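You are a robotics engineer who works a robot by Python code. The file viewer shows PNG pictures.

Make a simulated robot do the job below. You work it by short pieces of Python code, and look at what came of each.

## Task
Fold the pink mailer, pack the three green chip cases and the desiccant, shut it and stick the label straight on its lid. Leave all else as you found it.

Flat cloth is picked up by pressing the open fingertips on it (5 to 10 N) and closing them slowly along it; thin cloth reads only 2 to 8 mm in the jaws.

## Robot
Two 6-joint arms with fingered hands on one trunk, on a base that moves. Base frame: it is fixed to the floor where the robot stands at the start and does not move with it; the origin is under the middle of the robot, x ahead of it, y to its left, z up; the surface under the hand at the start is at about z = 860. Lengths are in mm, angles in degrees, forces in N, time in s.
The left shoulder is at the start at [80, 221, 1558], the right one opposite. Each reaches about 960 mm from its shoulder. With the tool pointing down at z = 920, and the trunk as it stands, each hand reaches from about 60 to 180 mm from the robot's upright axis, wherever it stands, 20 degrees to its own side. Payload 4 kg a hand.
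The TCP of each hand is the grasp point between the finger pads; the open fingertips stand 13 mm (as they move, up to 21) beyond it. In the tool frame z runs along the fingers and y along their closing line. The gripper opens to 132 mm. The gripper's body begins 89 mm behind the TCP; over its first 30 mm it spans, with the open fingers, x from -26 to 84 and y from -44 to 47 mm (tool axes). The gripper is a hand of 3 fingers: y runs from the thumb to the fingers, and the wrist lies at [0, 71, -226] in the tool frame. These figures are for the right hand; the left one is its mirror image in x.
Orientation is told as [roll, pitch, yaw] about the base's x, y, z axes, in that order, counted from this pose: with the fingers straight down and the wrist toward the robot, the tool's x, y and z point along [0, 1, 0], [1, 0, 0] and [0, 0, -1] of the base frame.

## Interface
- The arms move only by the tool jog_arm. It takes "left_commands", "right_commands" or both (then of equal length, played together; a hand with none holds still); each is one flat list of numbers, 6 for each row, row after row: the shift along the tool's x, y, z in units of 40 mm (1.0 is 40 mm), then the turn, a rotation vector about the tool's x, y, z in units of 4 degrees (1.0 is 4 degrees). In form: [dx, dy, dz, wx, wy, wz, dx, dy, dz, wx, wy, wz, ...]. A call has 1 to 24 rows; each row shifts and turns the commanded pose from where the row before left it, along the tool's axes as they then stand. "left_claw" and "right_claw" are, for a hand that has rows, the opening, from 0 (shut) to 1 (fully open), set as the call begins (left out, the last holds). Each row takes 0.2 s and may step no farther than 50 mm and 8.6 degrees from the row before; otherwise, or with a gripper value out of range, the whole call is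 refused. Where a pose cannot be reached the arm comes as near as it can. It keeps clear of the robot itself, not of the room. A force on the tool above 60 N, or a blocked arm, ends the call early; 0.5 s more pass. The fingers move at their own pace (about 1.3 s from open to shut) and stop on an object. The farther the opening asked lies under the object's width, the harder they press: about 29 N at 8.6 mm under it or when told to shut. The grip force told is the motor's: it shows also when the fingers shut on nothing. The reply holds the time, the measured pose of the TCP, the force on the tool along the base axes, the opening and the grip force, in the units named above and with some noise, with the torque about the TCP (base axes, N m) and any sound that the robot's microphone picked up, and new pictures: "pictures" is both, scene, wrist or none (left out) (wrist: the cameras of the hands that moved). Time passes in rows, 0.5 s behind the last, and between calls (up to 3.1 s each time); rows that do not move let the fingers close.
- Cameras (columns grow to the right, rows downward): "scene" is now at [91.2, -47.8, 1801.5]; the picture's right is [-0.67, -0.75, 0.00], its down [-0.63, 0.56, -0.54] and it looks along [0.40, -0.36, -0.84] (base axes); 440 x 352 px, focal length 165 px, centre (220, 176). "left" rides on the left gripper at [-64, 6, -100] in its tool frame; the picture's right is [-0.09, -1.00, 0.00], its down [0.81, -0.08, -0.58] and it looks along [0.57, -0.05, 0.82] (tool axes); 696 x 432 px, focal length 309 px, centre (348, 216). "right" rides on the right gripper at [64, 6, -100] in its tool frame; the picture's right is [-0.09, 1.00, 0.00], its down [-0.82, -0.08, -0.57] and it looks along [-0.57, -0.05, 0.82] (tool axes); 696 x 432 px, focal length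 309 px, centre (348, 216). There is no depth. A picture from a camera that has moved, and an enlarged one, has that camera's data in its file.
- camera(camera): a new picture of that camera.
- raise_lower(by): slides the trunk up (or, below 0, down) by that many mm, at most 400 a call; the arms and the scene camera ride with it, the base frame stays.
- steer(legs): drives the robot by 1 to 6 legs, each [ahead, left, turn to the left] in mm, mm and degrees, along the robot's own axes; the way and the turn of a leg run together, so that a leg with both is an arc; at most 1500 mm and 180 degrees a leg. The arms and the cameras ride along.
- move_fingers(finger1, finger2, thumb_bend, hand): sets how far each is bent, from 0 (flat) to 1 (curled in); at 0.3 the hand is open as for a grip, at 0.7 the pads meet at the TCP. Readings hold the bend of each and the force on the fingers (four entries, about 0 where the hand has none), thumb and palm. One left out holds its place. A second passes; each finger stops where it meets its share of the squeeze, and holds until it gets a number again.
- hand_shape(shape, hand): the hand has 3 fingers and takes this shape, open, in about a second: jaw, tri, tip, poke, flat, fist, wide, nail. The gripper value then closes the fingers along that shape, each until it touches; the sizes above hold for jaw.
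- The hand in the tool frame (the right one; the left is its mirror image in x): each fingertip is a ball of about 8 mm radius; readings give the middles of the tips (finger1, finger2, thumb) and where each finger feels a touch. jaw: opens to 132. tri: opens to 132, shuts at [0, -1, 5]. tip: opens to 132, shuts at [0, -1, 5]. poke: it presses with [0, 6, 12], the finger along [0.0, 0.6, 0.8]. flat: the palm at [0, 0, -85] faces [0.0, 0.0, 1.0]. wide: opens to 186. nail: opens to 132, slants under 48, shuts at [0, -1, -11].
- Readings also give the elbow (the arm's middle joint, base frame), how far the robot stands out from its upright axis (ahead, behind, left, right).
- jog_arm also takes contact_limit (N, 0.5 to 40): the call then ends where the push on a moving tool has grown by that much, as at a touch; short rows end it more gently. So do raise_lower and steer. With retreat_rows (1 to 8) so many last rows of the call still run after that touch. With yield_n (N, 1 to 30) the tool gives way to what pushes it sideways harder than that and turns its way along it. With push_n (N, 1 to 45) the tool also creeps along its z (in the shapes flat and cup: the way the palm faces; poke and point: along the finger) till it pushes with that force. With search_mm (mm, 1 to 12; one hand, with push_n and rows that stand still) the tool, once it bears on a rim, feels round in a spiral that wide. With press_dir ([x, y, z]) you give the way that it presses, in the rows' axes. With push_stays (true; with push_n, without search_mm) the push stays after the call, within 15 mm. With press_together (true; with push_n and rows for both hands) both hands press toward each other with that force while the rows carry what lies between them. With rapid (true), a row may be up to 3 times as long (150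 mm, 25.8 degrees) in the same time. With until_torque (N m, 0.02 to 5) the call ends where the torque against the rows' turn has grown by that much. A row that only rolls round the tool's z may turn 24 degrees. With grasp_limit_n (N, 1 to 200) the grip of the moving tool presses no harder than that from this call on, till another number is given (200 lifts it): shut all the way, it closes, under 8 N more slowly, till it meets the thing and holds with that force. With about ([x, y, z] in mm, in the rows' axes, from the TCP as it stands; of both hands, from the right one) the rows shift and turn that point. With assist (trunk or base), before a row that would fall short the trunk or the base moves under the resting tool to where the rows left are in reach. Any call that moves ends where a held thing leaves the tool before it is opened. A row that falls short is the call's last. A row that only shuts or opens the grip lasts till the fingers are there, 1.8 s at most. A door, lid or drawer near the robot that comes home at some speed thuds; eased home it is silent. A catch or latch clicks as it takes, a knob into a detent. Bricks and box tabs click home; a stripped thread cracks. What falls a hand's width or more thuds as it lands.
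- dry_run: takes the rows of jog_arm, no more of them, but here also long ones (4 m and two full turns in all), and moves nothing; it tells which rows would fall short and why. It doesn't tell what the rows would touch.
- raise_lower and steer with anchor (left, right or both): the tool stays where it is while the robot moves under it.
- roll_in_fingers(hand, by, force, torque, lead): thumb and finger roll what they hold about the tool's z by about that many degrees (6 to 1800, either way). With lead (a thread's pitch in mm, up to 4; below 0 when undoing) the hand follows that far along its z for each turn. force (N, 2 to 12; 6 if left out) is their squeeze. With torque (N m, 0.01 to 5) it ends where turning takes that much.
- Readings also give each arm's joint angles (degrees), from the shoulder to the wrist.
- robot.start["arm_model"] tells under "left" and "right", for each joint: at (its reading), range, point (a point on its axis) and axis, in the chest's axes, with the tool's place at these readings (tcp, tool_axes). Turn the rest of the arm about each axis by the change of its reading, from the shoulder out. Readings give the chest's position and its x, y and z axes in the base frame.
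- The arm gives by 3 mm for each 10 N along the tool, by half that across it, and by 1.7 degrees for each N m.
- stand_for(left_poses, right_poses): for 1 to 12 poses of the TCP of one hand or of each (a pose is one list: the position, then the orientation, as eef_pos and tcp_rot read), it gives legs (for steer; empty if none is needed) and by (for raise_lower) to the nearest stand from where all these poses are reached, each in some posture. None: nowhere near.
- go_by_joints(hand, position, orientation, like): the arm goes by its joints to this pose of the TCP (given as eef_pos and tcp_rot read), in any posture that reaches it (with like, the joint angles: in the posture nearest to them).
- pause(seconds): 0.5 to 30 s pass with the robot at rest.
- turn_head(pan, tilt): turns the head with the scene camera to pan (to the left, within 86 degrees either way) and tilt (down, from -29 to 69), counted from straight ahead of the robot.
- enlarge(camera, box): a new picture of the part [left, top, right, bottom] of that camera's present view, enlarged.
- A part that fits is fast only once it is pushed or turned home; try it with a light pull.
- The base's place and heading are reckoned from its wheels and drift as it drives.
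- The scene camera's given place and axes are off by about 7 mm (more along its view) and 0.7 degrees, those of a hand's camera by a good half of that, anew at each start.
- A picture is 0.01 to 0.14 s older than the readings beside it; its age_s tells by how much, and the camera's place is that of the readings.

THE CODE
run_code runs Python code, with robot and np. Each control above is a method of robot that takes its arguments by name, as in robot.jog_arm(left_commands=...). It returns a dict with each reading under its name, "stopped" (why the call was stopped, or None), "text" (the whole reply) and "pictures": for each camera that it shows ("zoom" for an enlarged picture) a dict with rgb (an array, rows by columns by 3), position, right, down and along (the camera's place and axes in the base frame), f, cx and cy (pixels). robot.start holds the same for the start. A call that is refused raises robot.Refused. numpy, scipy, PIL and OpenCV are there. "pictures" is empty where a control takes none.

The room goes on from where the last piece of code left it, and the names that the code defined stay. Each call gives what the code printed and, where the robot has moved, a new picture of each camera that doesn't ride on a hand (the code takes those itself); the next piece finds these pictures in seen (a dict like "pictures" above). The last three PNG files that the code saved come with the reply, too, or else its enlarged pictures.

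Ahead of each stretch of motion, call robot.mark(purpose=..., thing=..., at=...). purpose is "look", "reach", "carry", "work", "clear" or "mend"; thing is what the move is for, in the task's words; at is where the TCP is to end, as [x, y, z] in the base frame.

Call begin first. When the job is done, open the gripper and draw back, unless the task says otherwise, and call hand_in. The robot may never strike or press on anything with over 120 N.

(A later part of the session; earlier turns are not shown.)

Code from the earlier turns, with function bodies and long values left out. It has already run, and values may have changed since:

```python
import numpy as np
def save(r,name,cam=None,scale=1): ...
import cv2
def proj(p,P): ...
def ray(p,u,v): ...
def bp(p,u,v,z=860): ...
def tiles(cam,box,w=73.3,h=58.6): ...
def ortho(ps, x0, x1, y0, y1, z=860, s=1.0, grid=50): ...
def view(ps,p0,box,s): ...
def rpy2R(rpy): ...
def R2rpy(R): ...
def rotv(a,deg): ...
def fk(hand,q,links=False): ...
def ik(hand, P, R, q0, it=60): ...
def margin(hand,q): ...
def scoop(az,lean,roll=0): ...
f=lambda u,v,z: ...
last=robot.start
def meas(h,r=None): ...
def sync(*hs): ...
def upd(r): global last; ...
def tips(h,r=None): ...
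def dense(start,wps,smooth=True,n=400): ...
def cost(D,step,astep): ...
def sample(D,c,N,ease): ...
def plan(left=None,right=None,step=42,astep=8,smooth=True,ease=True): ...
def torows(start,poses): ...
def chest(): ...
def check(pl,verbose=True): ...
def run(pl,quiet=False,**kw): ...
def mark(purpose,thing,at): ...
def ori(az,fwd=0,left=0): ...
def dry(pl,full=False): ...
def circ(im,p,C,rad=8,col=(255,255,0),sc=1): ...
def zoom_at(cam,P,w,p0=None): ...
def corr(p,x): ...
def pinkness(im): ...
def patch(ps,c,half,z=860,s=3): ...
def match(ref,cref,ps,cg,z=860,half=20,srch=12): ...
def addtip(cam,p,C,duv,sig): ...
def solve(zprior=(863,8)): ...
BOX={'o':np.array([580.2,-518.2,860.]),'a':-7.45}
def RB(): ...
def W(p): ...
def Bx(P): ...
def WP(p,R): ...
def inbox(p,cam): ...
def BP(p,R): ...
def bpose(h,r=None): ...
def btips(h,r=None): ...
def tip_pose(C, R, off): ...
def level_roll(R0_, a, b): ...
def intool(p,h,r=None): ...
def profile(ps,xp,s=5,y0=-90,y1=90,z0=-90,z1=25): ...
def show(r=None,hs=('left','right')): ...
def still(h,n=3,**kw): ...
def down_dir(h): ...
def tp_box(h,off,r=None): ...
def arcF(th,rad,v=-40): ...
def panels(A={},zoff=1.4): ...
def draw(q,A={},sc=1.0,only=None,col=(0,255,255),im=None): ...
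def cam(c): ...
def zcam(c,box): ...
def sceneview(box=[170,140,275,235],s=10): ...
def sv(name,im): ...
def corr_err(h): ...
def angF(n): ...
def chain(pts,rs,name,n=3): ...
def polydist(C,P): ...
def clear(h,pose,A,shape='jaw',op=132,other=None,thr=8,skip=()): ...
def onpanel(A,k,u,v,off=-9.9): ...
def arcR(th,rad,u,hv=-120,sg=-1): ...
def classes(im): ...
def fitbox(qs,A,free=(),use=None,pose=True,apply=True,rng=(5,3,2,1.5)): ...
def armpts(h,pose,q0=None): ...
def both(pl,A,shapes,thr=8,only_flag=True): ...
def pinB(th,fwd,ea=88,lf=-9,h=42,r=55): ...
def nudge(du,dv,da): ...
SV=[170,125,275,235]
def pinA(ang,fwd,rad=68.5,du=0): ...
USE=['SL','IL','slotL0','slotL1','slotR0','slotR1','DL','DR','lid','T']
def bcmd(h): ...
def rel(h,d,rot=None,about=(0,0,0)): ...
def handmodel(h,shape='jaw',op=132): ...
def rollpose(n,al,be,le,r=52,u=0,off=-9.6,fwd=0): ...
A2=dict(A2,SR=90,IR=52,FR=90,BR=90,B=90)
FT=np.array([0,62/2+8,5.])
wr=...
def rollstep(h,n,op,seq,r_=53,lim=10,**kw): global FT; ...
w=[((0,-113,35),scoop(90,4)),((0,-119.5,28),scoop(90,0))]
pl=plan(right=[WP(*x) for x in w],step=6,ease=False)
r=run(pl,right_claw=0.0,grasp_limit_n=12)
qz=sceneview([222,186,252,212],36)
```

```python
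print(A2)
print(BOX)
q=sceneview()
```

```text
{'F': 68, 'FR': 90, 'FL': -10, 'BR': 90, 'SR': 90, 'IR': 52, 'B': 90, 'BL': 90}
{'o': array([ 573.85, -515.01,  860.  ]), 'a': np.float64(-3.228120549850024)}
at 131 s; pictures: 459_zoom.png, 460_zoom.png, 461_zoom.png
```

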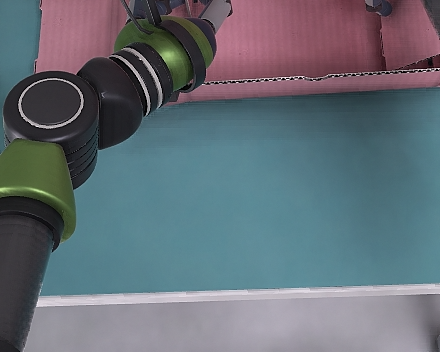

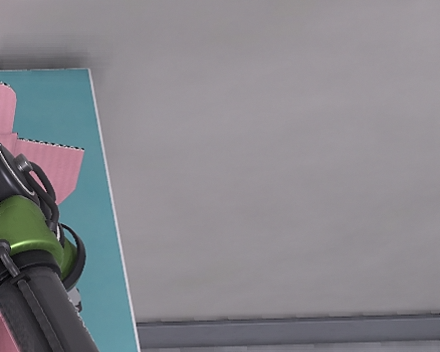

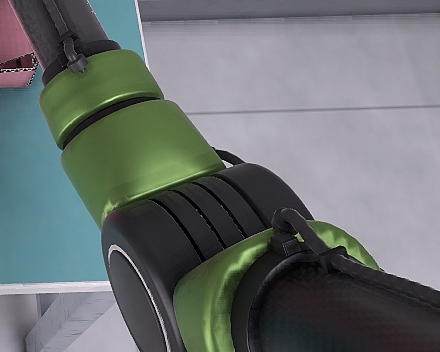

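```python
ql=cam('left'); qr=cam('right')
from PIL import Image
Image.fromarray(ql['rgb']).resize((1392,864)).save('l.png'); Image.fromarray(qr['rgb']).resize((1392,864)).save('r.png')
Image.fromarray(q['rgb']).save('s.png')
```

```text
at 133 s; pictures: l.png, r.png, s.png
```

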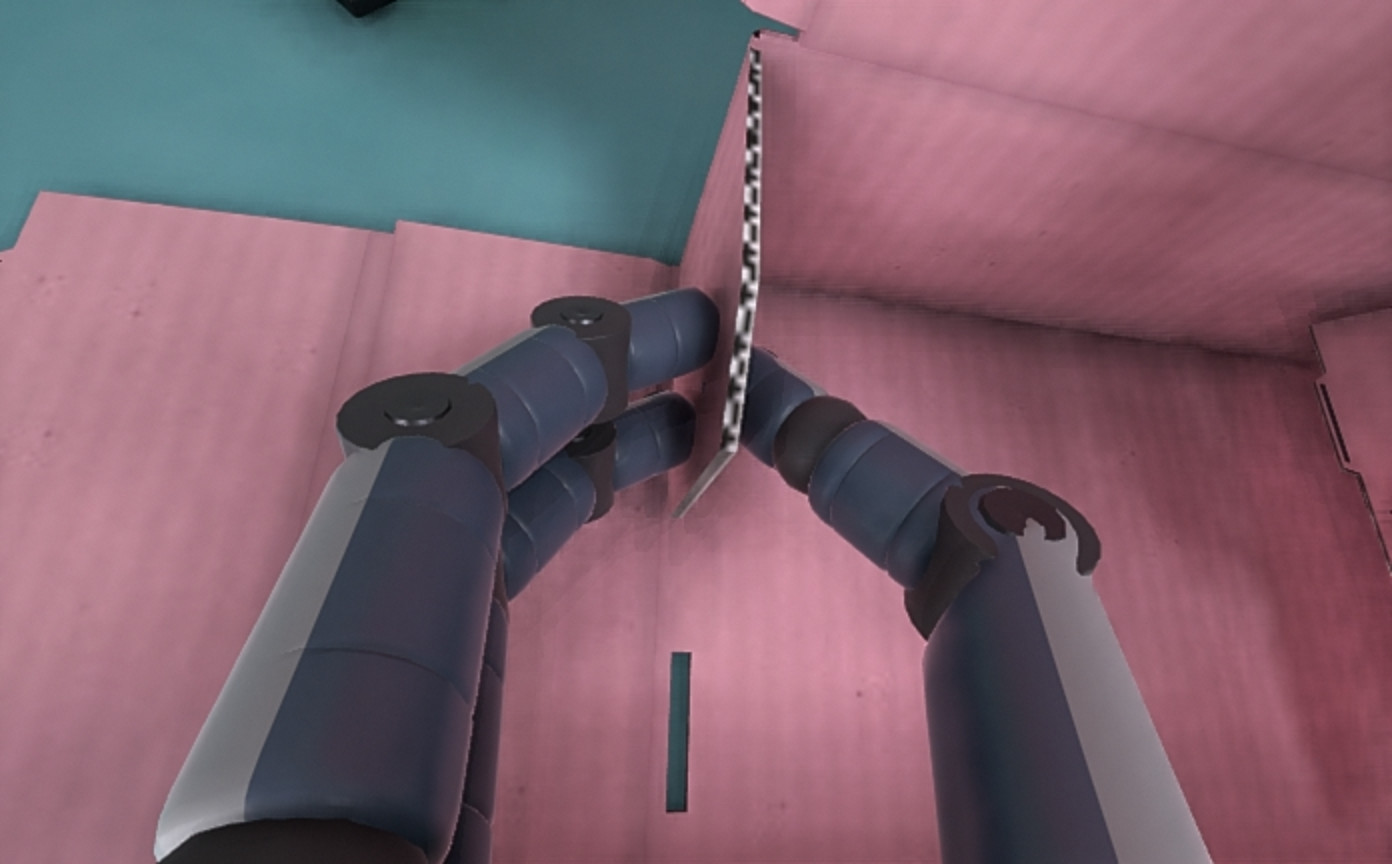

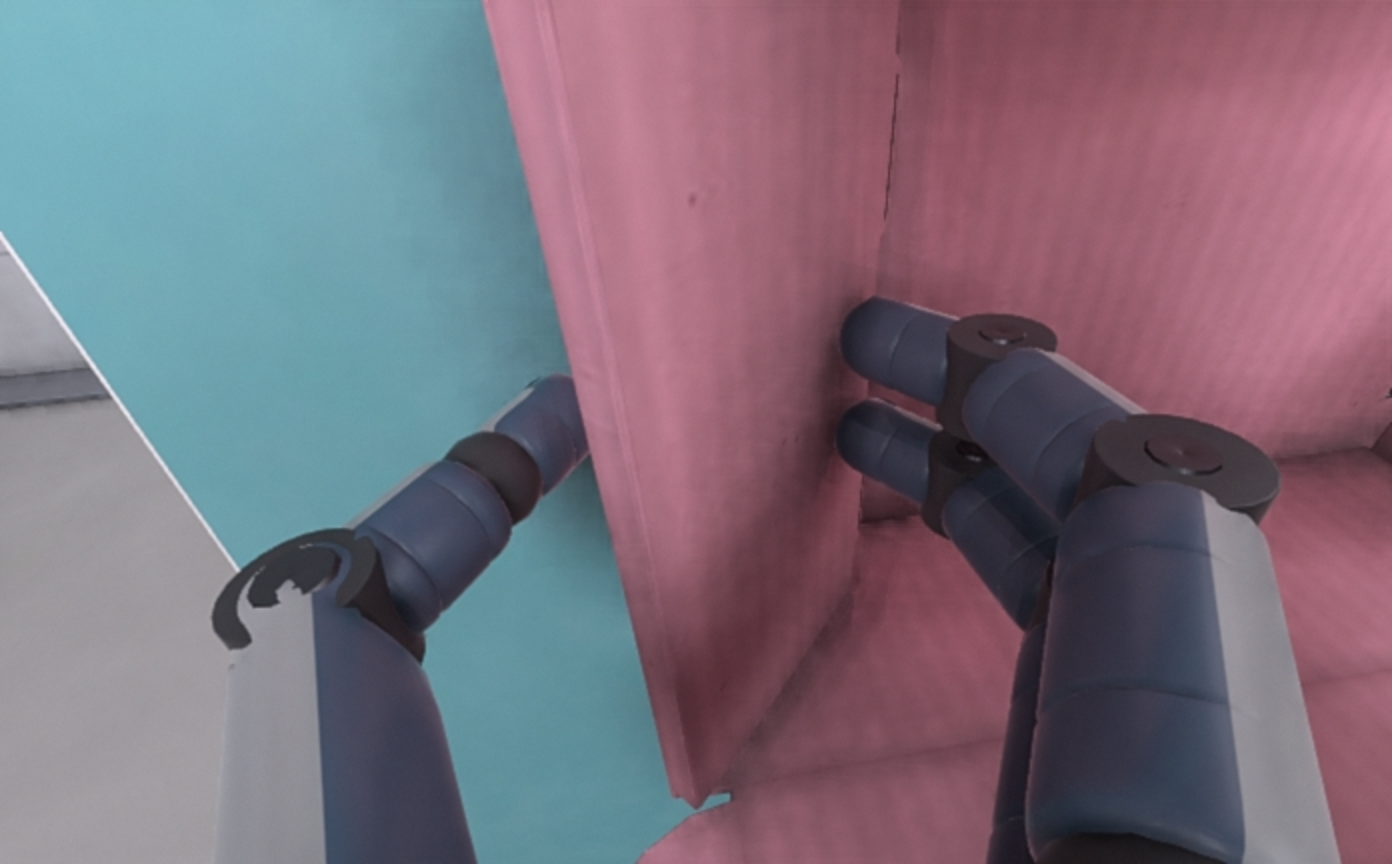

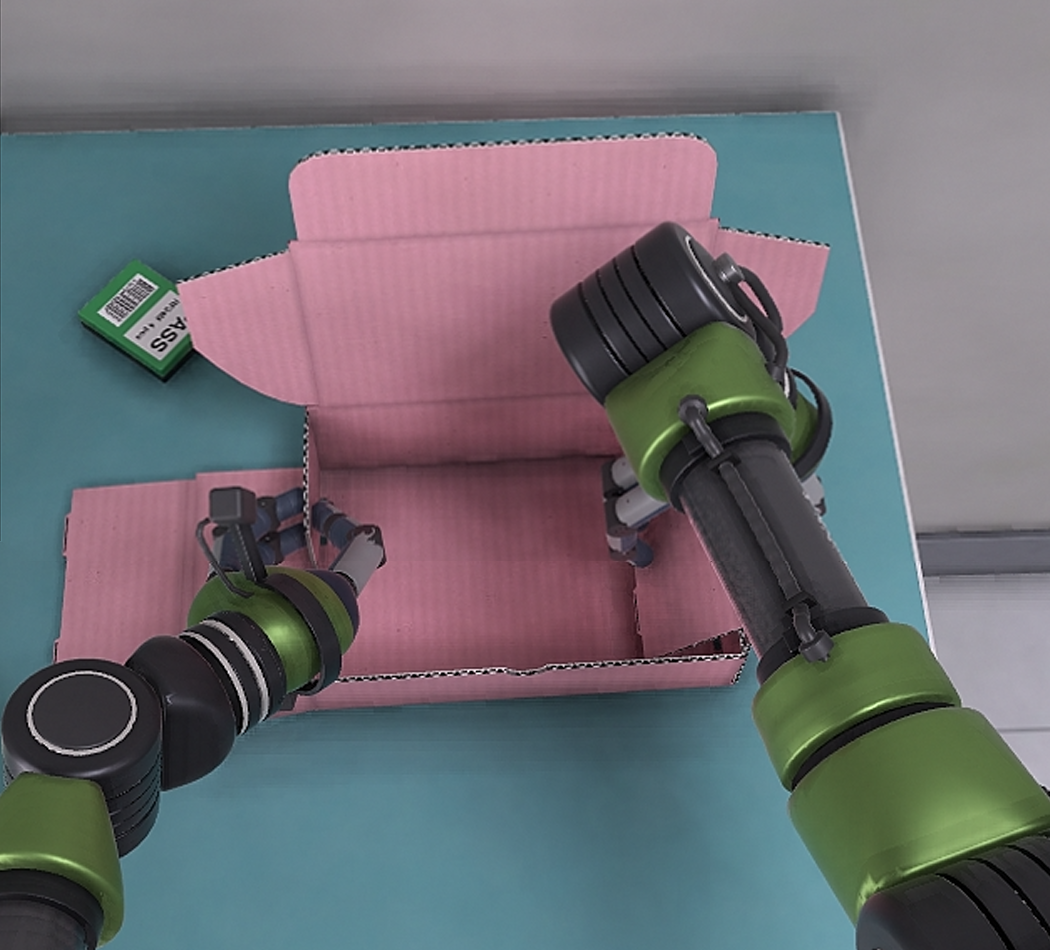

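```python
print({k:v for k,v in last.items() if k.startswith('right') })
mark('work','pink mailer',meas('right')[0])
r=upd(robot.move_fingers(finger1=0.82,finger2=0.82,hand='right')); show(r)
print({k:v for k,v in r.items() if k.startswith('right') and ('bend' in k or 'force' in k)})
qr=cam('right'); ql=cam('left'); sv('r.png',cv2.resize(qr['rgb'],None,fx=1.5,fy=1.5)); sv('l.png',cv2.resize(ql['rgb'],None,fx=1.5,fy=1.5))
```

```text
{'right_eef_pos': [568.9, -620.3, 902.3], 'right_tcp_rot': [-0.2, -7.1, 87.2], 'right_force': [-2.8, 3.0, 4.0], 'right_torque': [0.14, 0.03, 0.07], 'right_grip_width': 49.0, 'right_finger_force': 4.9, 'right_shape': 'jaw', 'right_bend': [0.55, 0.55, 0.56], 'right_finger forces': [2.6, 2.6, 0.0, 0.1, 0.0, 0.0], 'right_fingertips': [[11.5, 32.5, 4.1], [-11.7, 32.9, 4.6], [-0.2, -31.4, 3.5]], 'right_touch': [[12.0, 27.6, 7.5], [-11.1, 28.3, 8.1], None], 'right_joint angles': [-19.6, 16.9, 0.0, 66.9, -31.6, -92.8, -73.5], 'right_elbow': [242.2, -653.6, 1208.4], "right joints allow a turn about the tool's z of": [250.0, -90.0]}
t 134.1 []
left box [ 22.26 122.96  46.  ] err [ 6.12  1.78 10.03] aerr 1.7 F [ 1.24 -0.27  2.75] w 0.0 ff [6.2, 13.9, 0.0, 0.0, 20.4, 0.0] touch [[-10.5, 0.2, 4.2], [11.5, 2.1, 5.2], [-0.8, -1.0, 3.6]]
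   tips [[33.1, 129.6, 51.7], [19.4, 129.4, 32.9], [25.9, 114.0, 44.4]]
right box [   1.5  -105.57   43.4 ] err [ 0.51 -0.17  1.1 ] aerr 0.1 F [-1.06  2.95  4.3 ] w 49.2 ff [2.8, 2.6, 0.0, 0.0, 0.0, 0.0] touch [[11.9, 27.6, 9.8], [-10.5, 27.4, 9.5], None]
   tips [[-10.8, -73.5, 41.7], [12.7, -73.4, 42.2], [1.9, -136.3, 36.0]]
{'right_force': [-0.3, 2.7, 4.6], 'right_mean force': [-0.89, 3.0, 4.3], 'right_finger_force': 2.5, 'right_bend': [0.55, 0.55, 0.56], 'right_finger forces': [2.8, 2.6, 0.0, 0.0, 0.0, 0.0]}
at 134 s; pictures: scene, r.png, l.png
```

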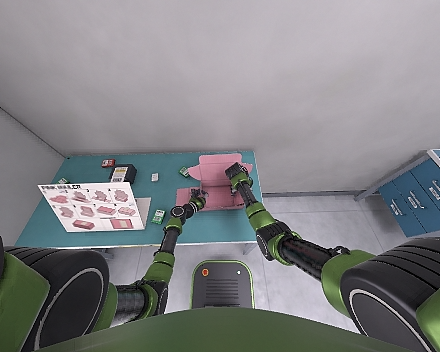

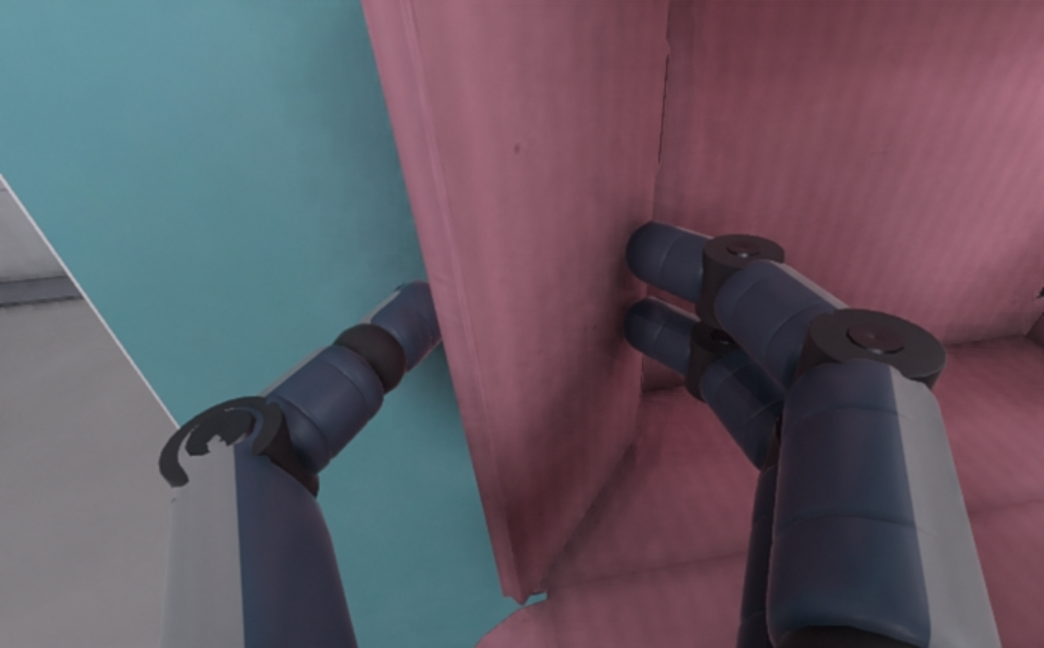

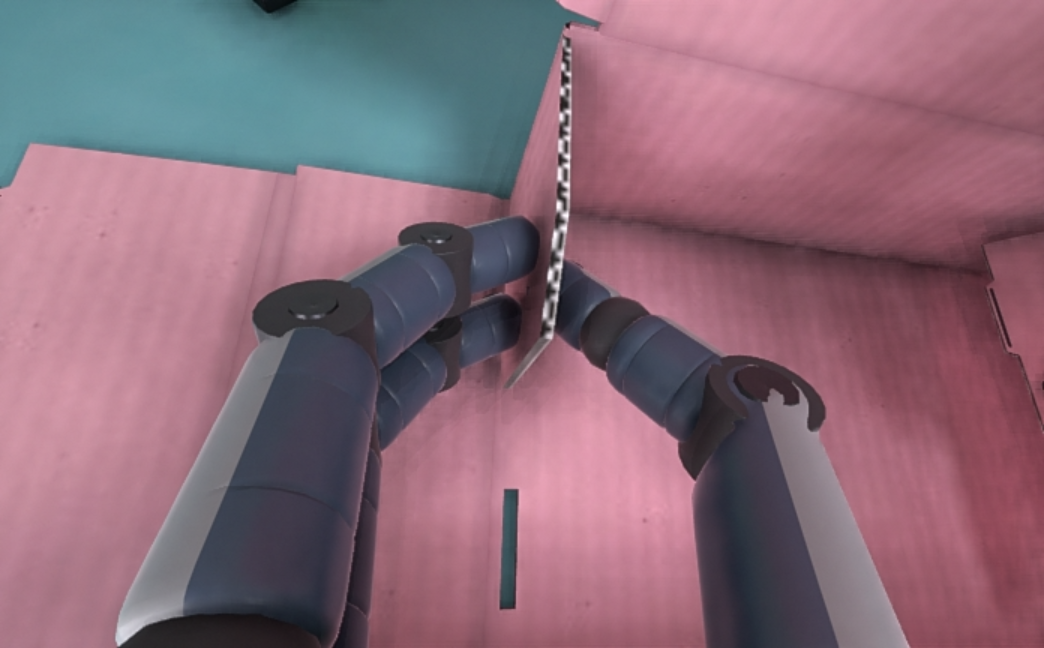

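```python
P,R=bcmd('right')
tgt=(P+[0,1.5,-8],R)
mark('work','pink mailer',W(tgt[0]))
pl=plan(right=[WP(*tgt)],step=4,ease=False); pl['right']=list(pl['right'])+[pl['right'][-1]]*3
r=run(pl,grasp_limit_n=30); print(r['right_bend'])
qr=cam('right'); sv('r.png',cv2.resize(qr['rgb'],None,fx=1.5,fy=1.5))
```

```text
t 135.5 ["right joints allow a turn about the tool's z of: [250.0, -90.0]"]
right box [   1.59 -103.67   37.  ] err [0.6  0.24 2.7 ] aerr 0.4 F [-0.89  2.6   9.06] w 48.6 ff [4.2, 4.0, 0.1, 0.0, 0.5, 0.0] touch [[11.6, 27.8, 8.6], [-11.2, 27.6, 9.3], [0.2, -21.9, 3.8]]
   tips [[-10.5, -71.4, 36.0], [12.8, -71.5, 36.1], [2.0, -134.3, 29.4]]
[0.56, 0.56, 0.56]
at 136 s; pictures: scene, r.png
```

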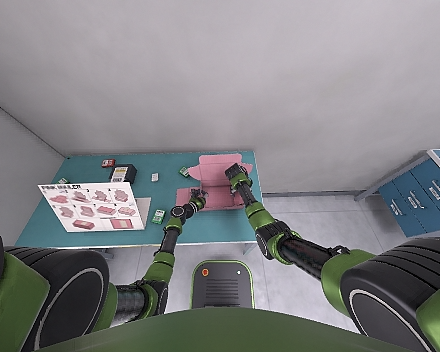

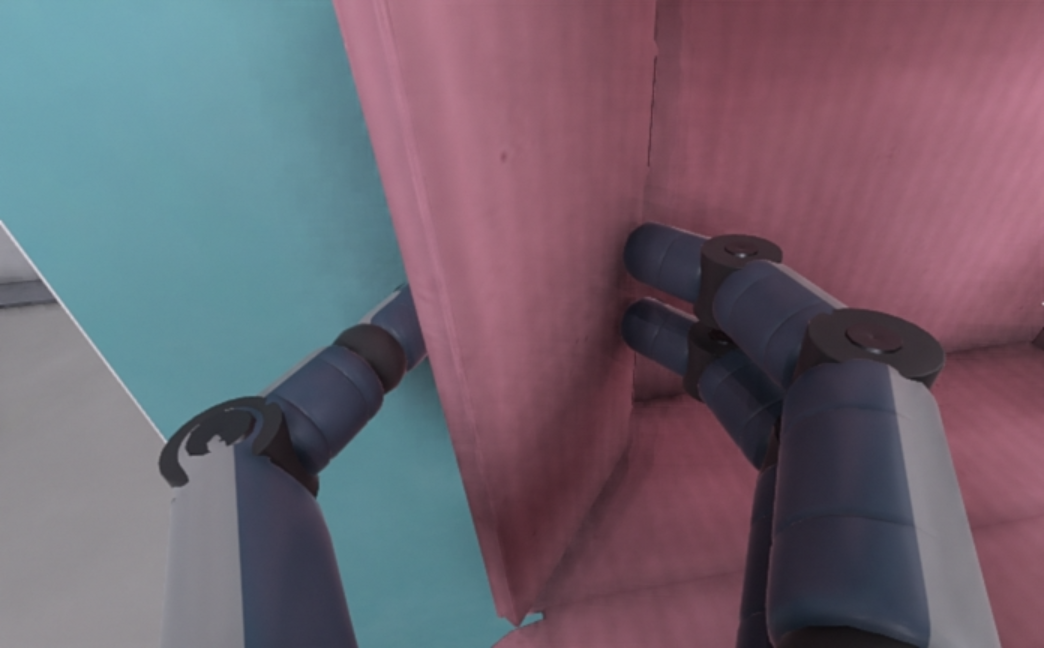

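```python
z=zcam('scene',[228,176,252,196]); 
A3=dict(A2); A3.update(F=82,B=87,SR=87,IR=138,FR=88,BR=88,BL=90)
q=sceneview([215,165,255,200],24)
sv('s.png',q['rgb']); sv('s2.png',draw(q,A3,only=['SR','IR','F','FR','BR']))
sv('r.png',draw(qr,A3,2,only=['SR','IR','F','FR','BR','B']))
print(panels({})[0]['FR'],panels({})[0]['IR'])
```

```text
[[ -82.  -120.     2.7]
 [ -82.  -191.     2.7]
 [ -86.  -195.5    2.7]
 [-135.  -195.5    2.7]
 [-147.  -170.     2.7]
 [-150.  -120.     2.7]] [[ -76.5 -204.     2.7]
 [ -73.5 -274.5    2.7]
 [ -57.  -274.5    2.7]
 [ -55.  -278.     2.7]
 [ -29.  -278.     2.7]
 [ -27.  -274.5    2.7]
 [  27.  -274.5    2.7]
 [  29.  -278.     2.7]
 [  55.  -278.     2.7]
 [  57.  -274.5    2.7]
 [  73.5 -274.5    2.7]
 [  76.5 -204.     2.7]]
at 136 s; pictures: s.png, s2.png, r.png
```

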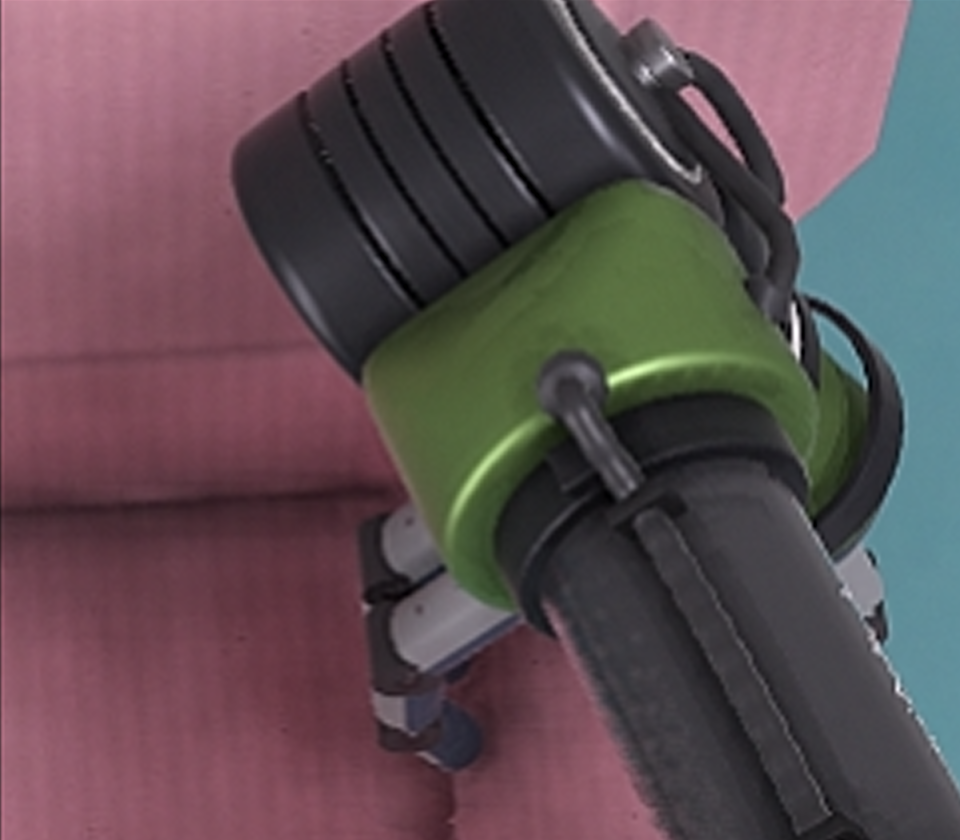

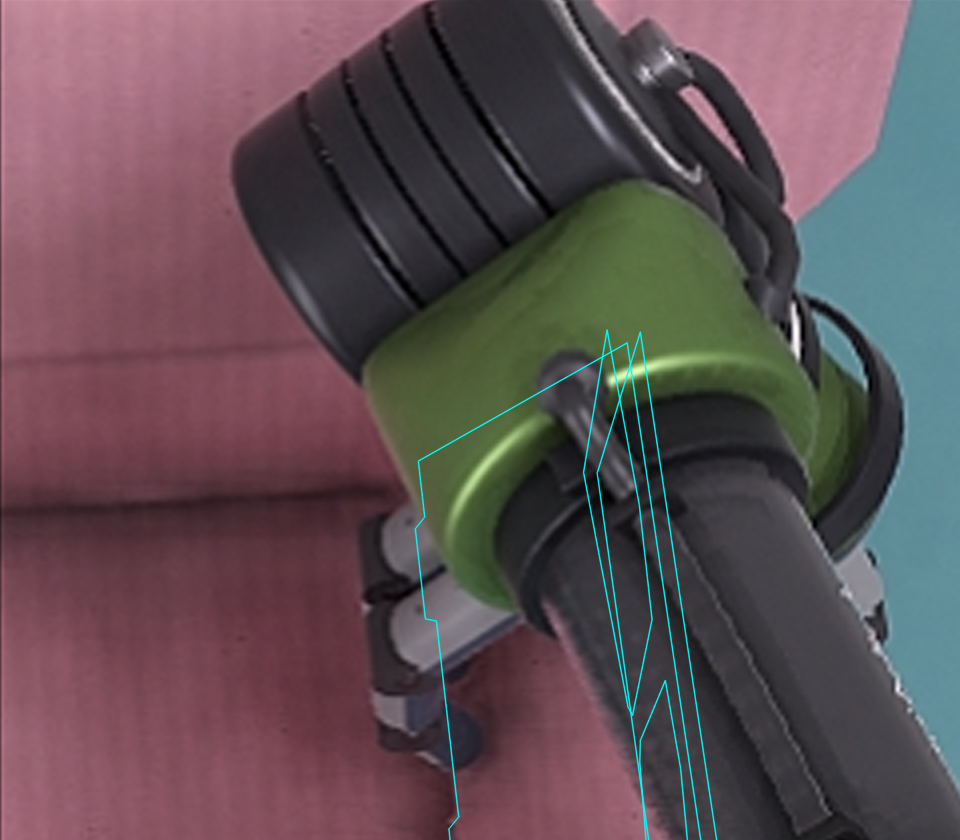

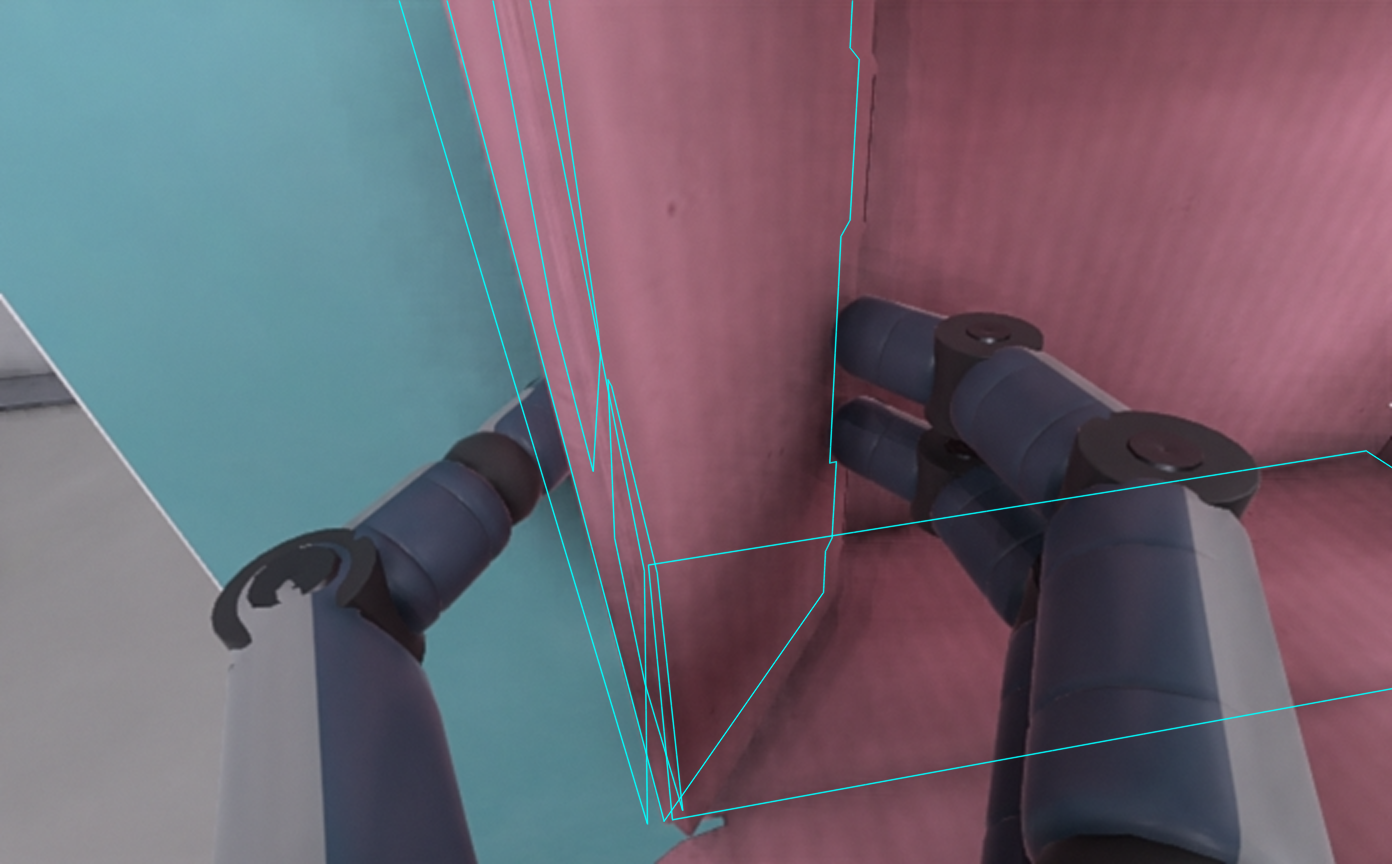

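```python
r=upd(robot.move_fingers(finger1=0.82,finger2=0.82,hand='right')); show(r); print(r['right_bend'])
qr=cam('right'); sv('r.png',cv2.resize(qr['rgb'],None,fx=1.5,fy=1.5))
```

```text
t 136.4 []
left box [ 22.66 121.28  45.1 ] err [6.51 0.1  9.13] aerr 1.7 F [ 1.71 -0.45  2.16] w 0.0 ff [5.9, 13.9, 0.0, 0.1, 20.3, 0.1] touch [[-11.0, -0.3, 4.8], [11.5, 2.5, 5.2], [-0.6, -2.0, 2.8]]
   tips [[33.5, 128.0, 50.8], [19.8, 127.7, 32.0], [26.3, 112.4, 43.5]]
right box [   2.   -101.94   38.9 ] err [1.01 1.96 4.6 ] aerr 0.5 F [-1.63  5.26 10.38] w 45.6 ff [7.3, 6.9, 0.1, 0.0, 2.0, 0.0] touch [[12.0, 22.6, 10.1], [-11.3, 22.8, 11.0], [-0.3, -23.8, 4.0]]
   tips [[-10.8, -73.3, 35.2], [14.1, -73.2, 34.5], [2.4, -132.2, 30.9]]
[0.57, 0.57, 0.56]
at 136 s; pictures: scene, r.png
```

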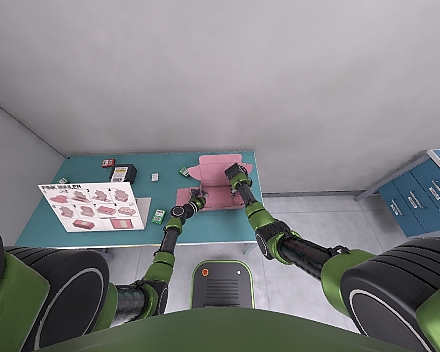

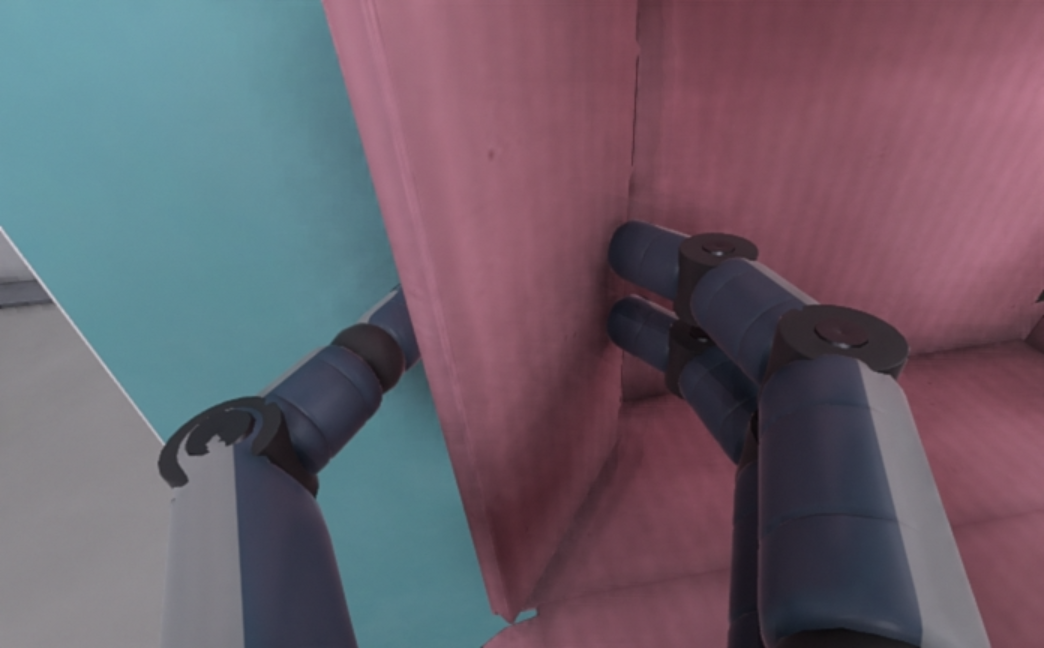

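```python
A3.update(SR=90,IR=138)
z1=zcam('scene',[228,195,250,212.6]); z2=zcam('left',[560,60,696,330]); z3=zcam('right',[260,280,460,432])
a=cv2.resize(z1['rgb'],None,fx=2.4,fy=2.4,interpolation=cv2.INTER_CUBIC)
def enh(im): 
    x=im.astype(float); lo,hi=np.percentile(x,0.5),np.percentile(x,99.5); return (np.clip((x-lo)/(hi-lo),0,1)**0.7*255).astype(np.uint8)
sv('a.png',np.hstack([enh(a),draw(z1,A3,2.4,only=['SR','IR','F','FR'])]))
sv('b.png',np.hstack([enh(cv2.resize(z2['rgb'],None,fx=2,fy=2)),draw(z2,A3,2,only=['SR','IR','B','FR','BR'])]))
sv('c.png',enh(cv2.resize(z3['rgb'],None,fx=2,fy=2)))
```

```text
at 136 s; pictures: c.png
```

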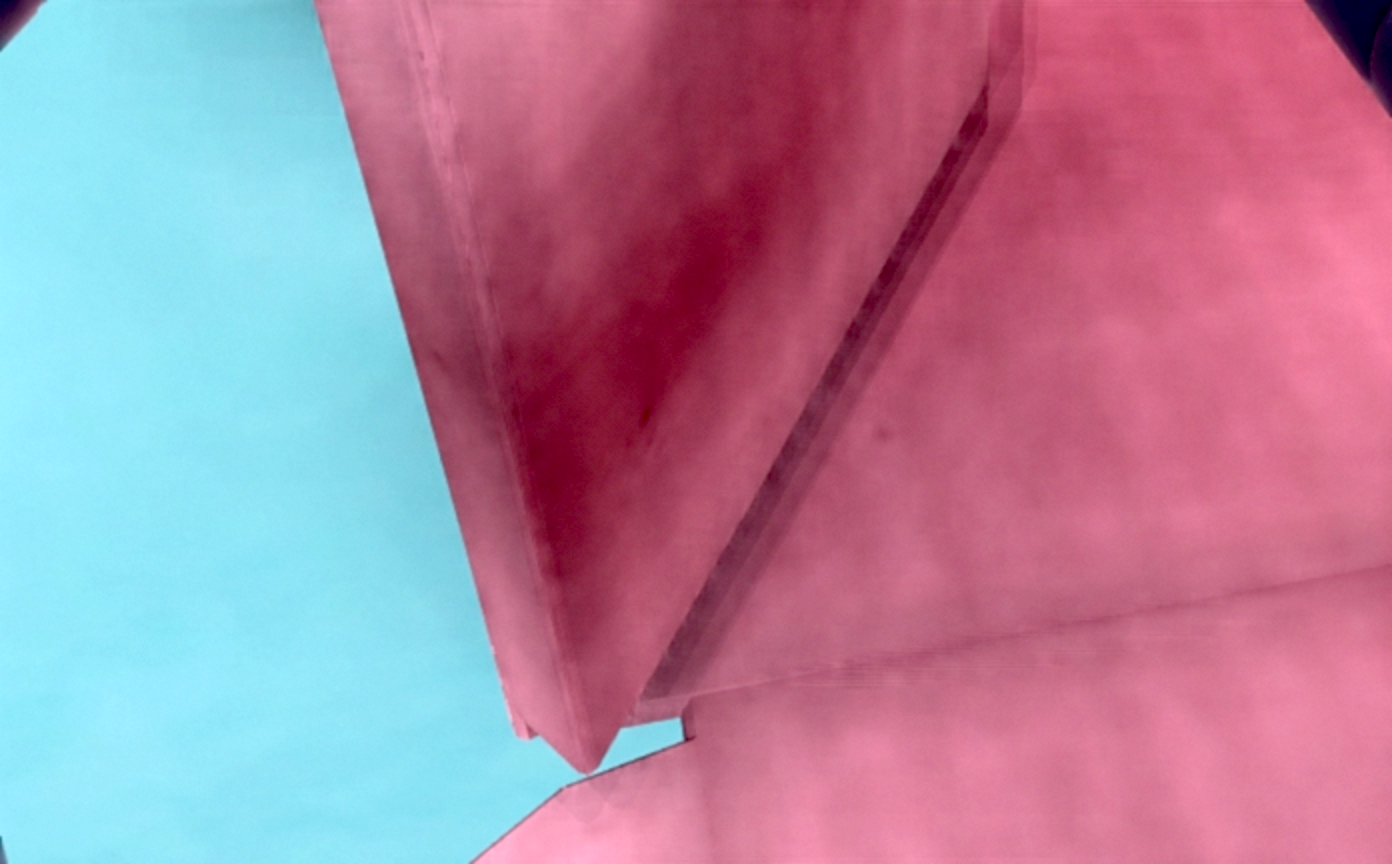

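```python
import os; print(os.getcwd())
sv('a1.png',enh(a)); sv('a2.png',draw(z1,A3,2.4,only=['SR','IR','F','FR']))
sv('a3.png',enh(cv2.resize(z2['rgb'],None,fx=2,fy=2)))
```

```text
/workdir/runs/start0
at 136 s; pictures: a1.png, a2.png, a3.png
```

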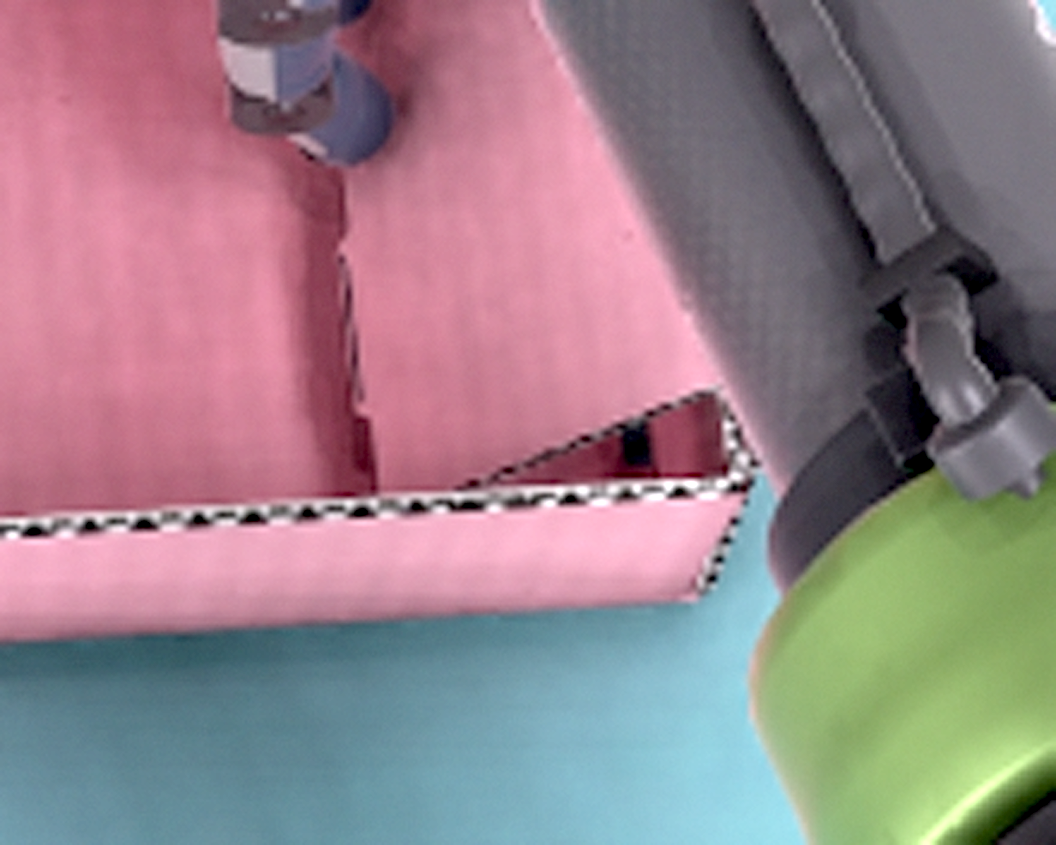

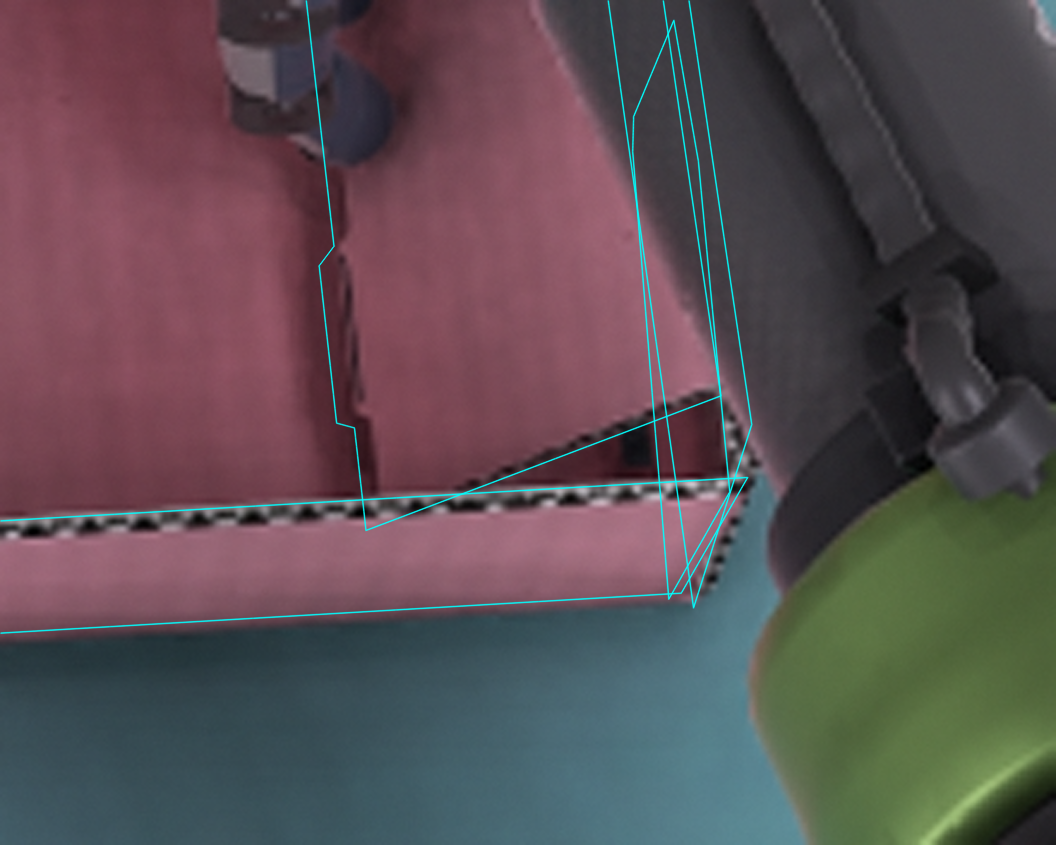

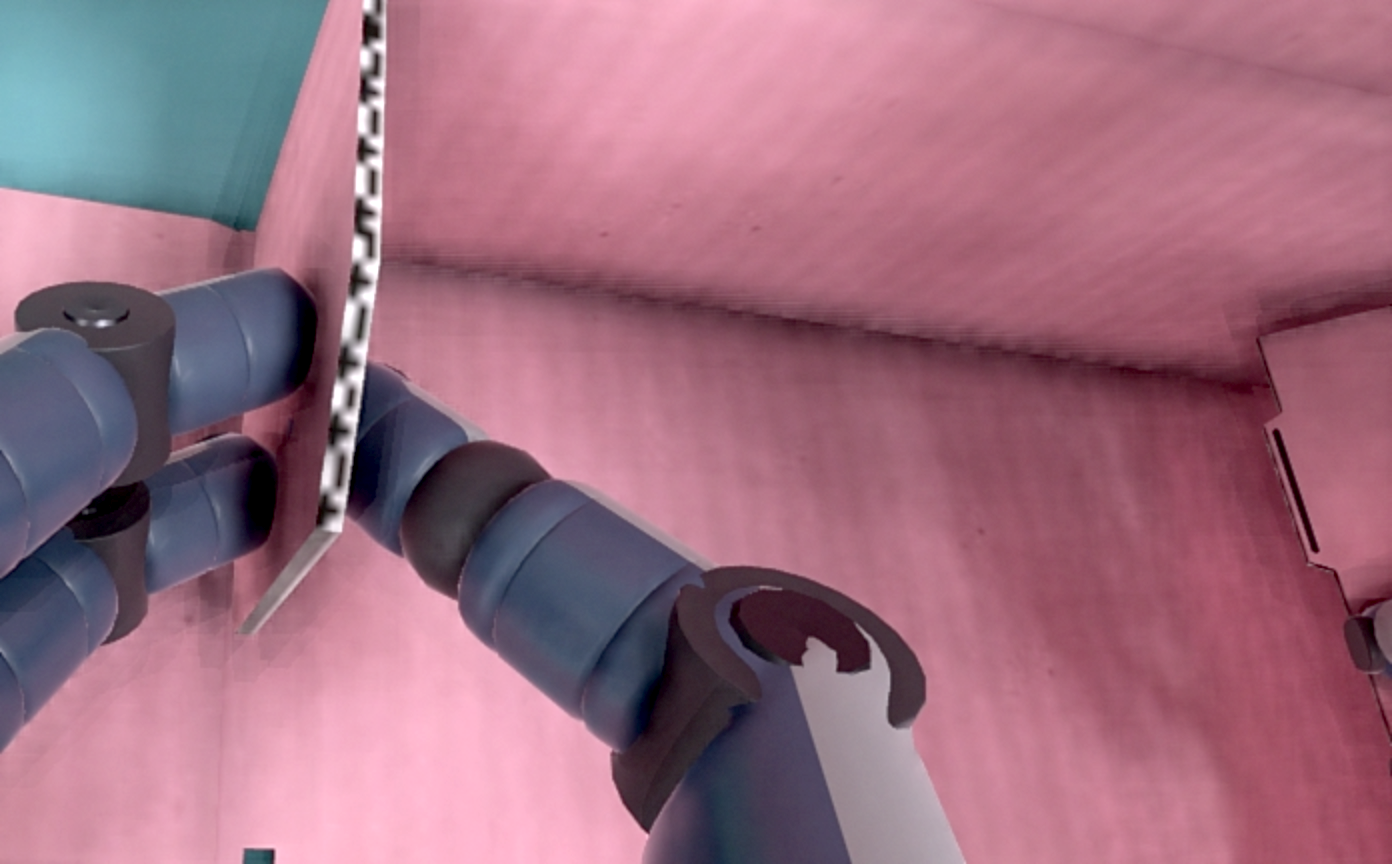

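```python
def ray(q,px):
    d=q['along']+q['right']*(px[0]-q['cx'])/q['f']+q['down']*(px[1]-q['cy'])/q['f']; return np.array(q['position'],float),d/np.linalg.norm(d)
def onplane(q,px,ax,val):
    o,d=ray(q,px); return o+d*(val-o[ax])/d[ax]
for nm,px in [('SR top',(520,737)),('SRtop in',(537,735)),('spine end',(590,773)),('IR low back',(1012,130)),('B top',(660,722)),('lid notch',(688,738)),('lid crease',(690,700)),('lid crease2',(1390,565))]:
    print(nm,[onplane(z3,np.array(px)/2,0,u).round(1).tolist() for u in (74,77,80,83)])
print(z3['position'])
```

```text
SR top [[74.0, -122.9, 78.0], [77.0, -123.2, 76.7], [80.0, -123.5, 75.4], [83.0, -123.8, 74.1]]
SRtop in [[74.0, -121.7, 78.0], [77.0, -121.9, 76.7], [80.0, -122.2, 75.4], [83.0, -122.4, 74.2]]
spine end [[74.0, -118.1, 81.2], [77.0, -118.3, 80.0], [80.0, -118.5, 78.7], [83.0, -118.6, 77.5]]
IR low back [[74.0, -71.5, 32.6], [77.0, -70.7, 30.4], [80.0, -69.8, 28.1], [83.0, -69.0, 25.8]]
B top [[74.0, -112.6, 78.7], [77.0, -112.7, 77.4], [80.0, -112.7, 76.1], [83.0, -112.8, 74.9]]
lid notch [[74.0, -110.8, 80.1], [77.0, -110.8, 78.9], [80.0, -110.8, 77.6], [83.0, -110.8, 76.4]]
lid crease [[74.0, -110.2, 77.6], [77.0, -110.2, 76.3], [80.0, -110.2, 75.0], [83.0, -110.2, 73.7]]
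lid crease2 [[74.0, -56.3, 77.3], [77.0, -55.1, 76.0], [80.0, -54.0, 74.6], [83.0, -52.8, 73.3]]
[ -65.43 -110.42  138.05]
at 136 s; pictures: none, as the robot has not moved
```

```python
def ray(q,u,v=None):
    if v is None: u,v=u
    d=np.array(q['along'])+np.array(q['right'])*(u-q['cx'])/q['f']+np.array(q['down'])*(v-q['cy'])/q['f']; return np.array(q['position'],float),d/np.linalg.norm(d)
print(USE)
q=sceneview(SV); A4=fitbox([q],dict(A3,SR=90,IR=137,B=87,F=82),free=('B','F'),use=USE,apply=False)
sv('s.png',draw(q,A4))
```

```text
['SL', 'IL', 'slotL0', 'slotL1', 'slotR0', 'slotR1', 'DL', 'DR', 'lid', 'T']
fit n [195] rms 0.74 pose [0.93 0.36 0.03] {'B': 87.2, 'F': 82.0}
at 136 s; pictures: s.png
```

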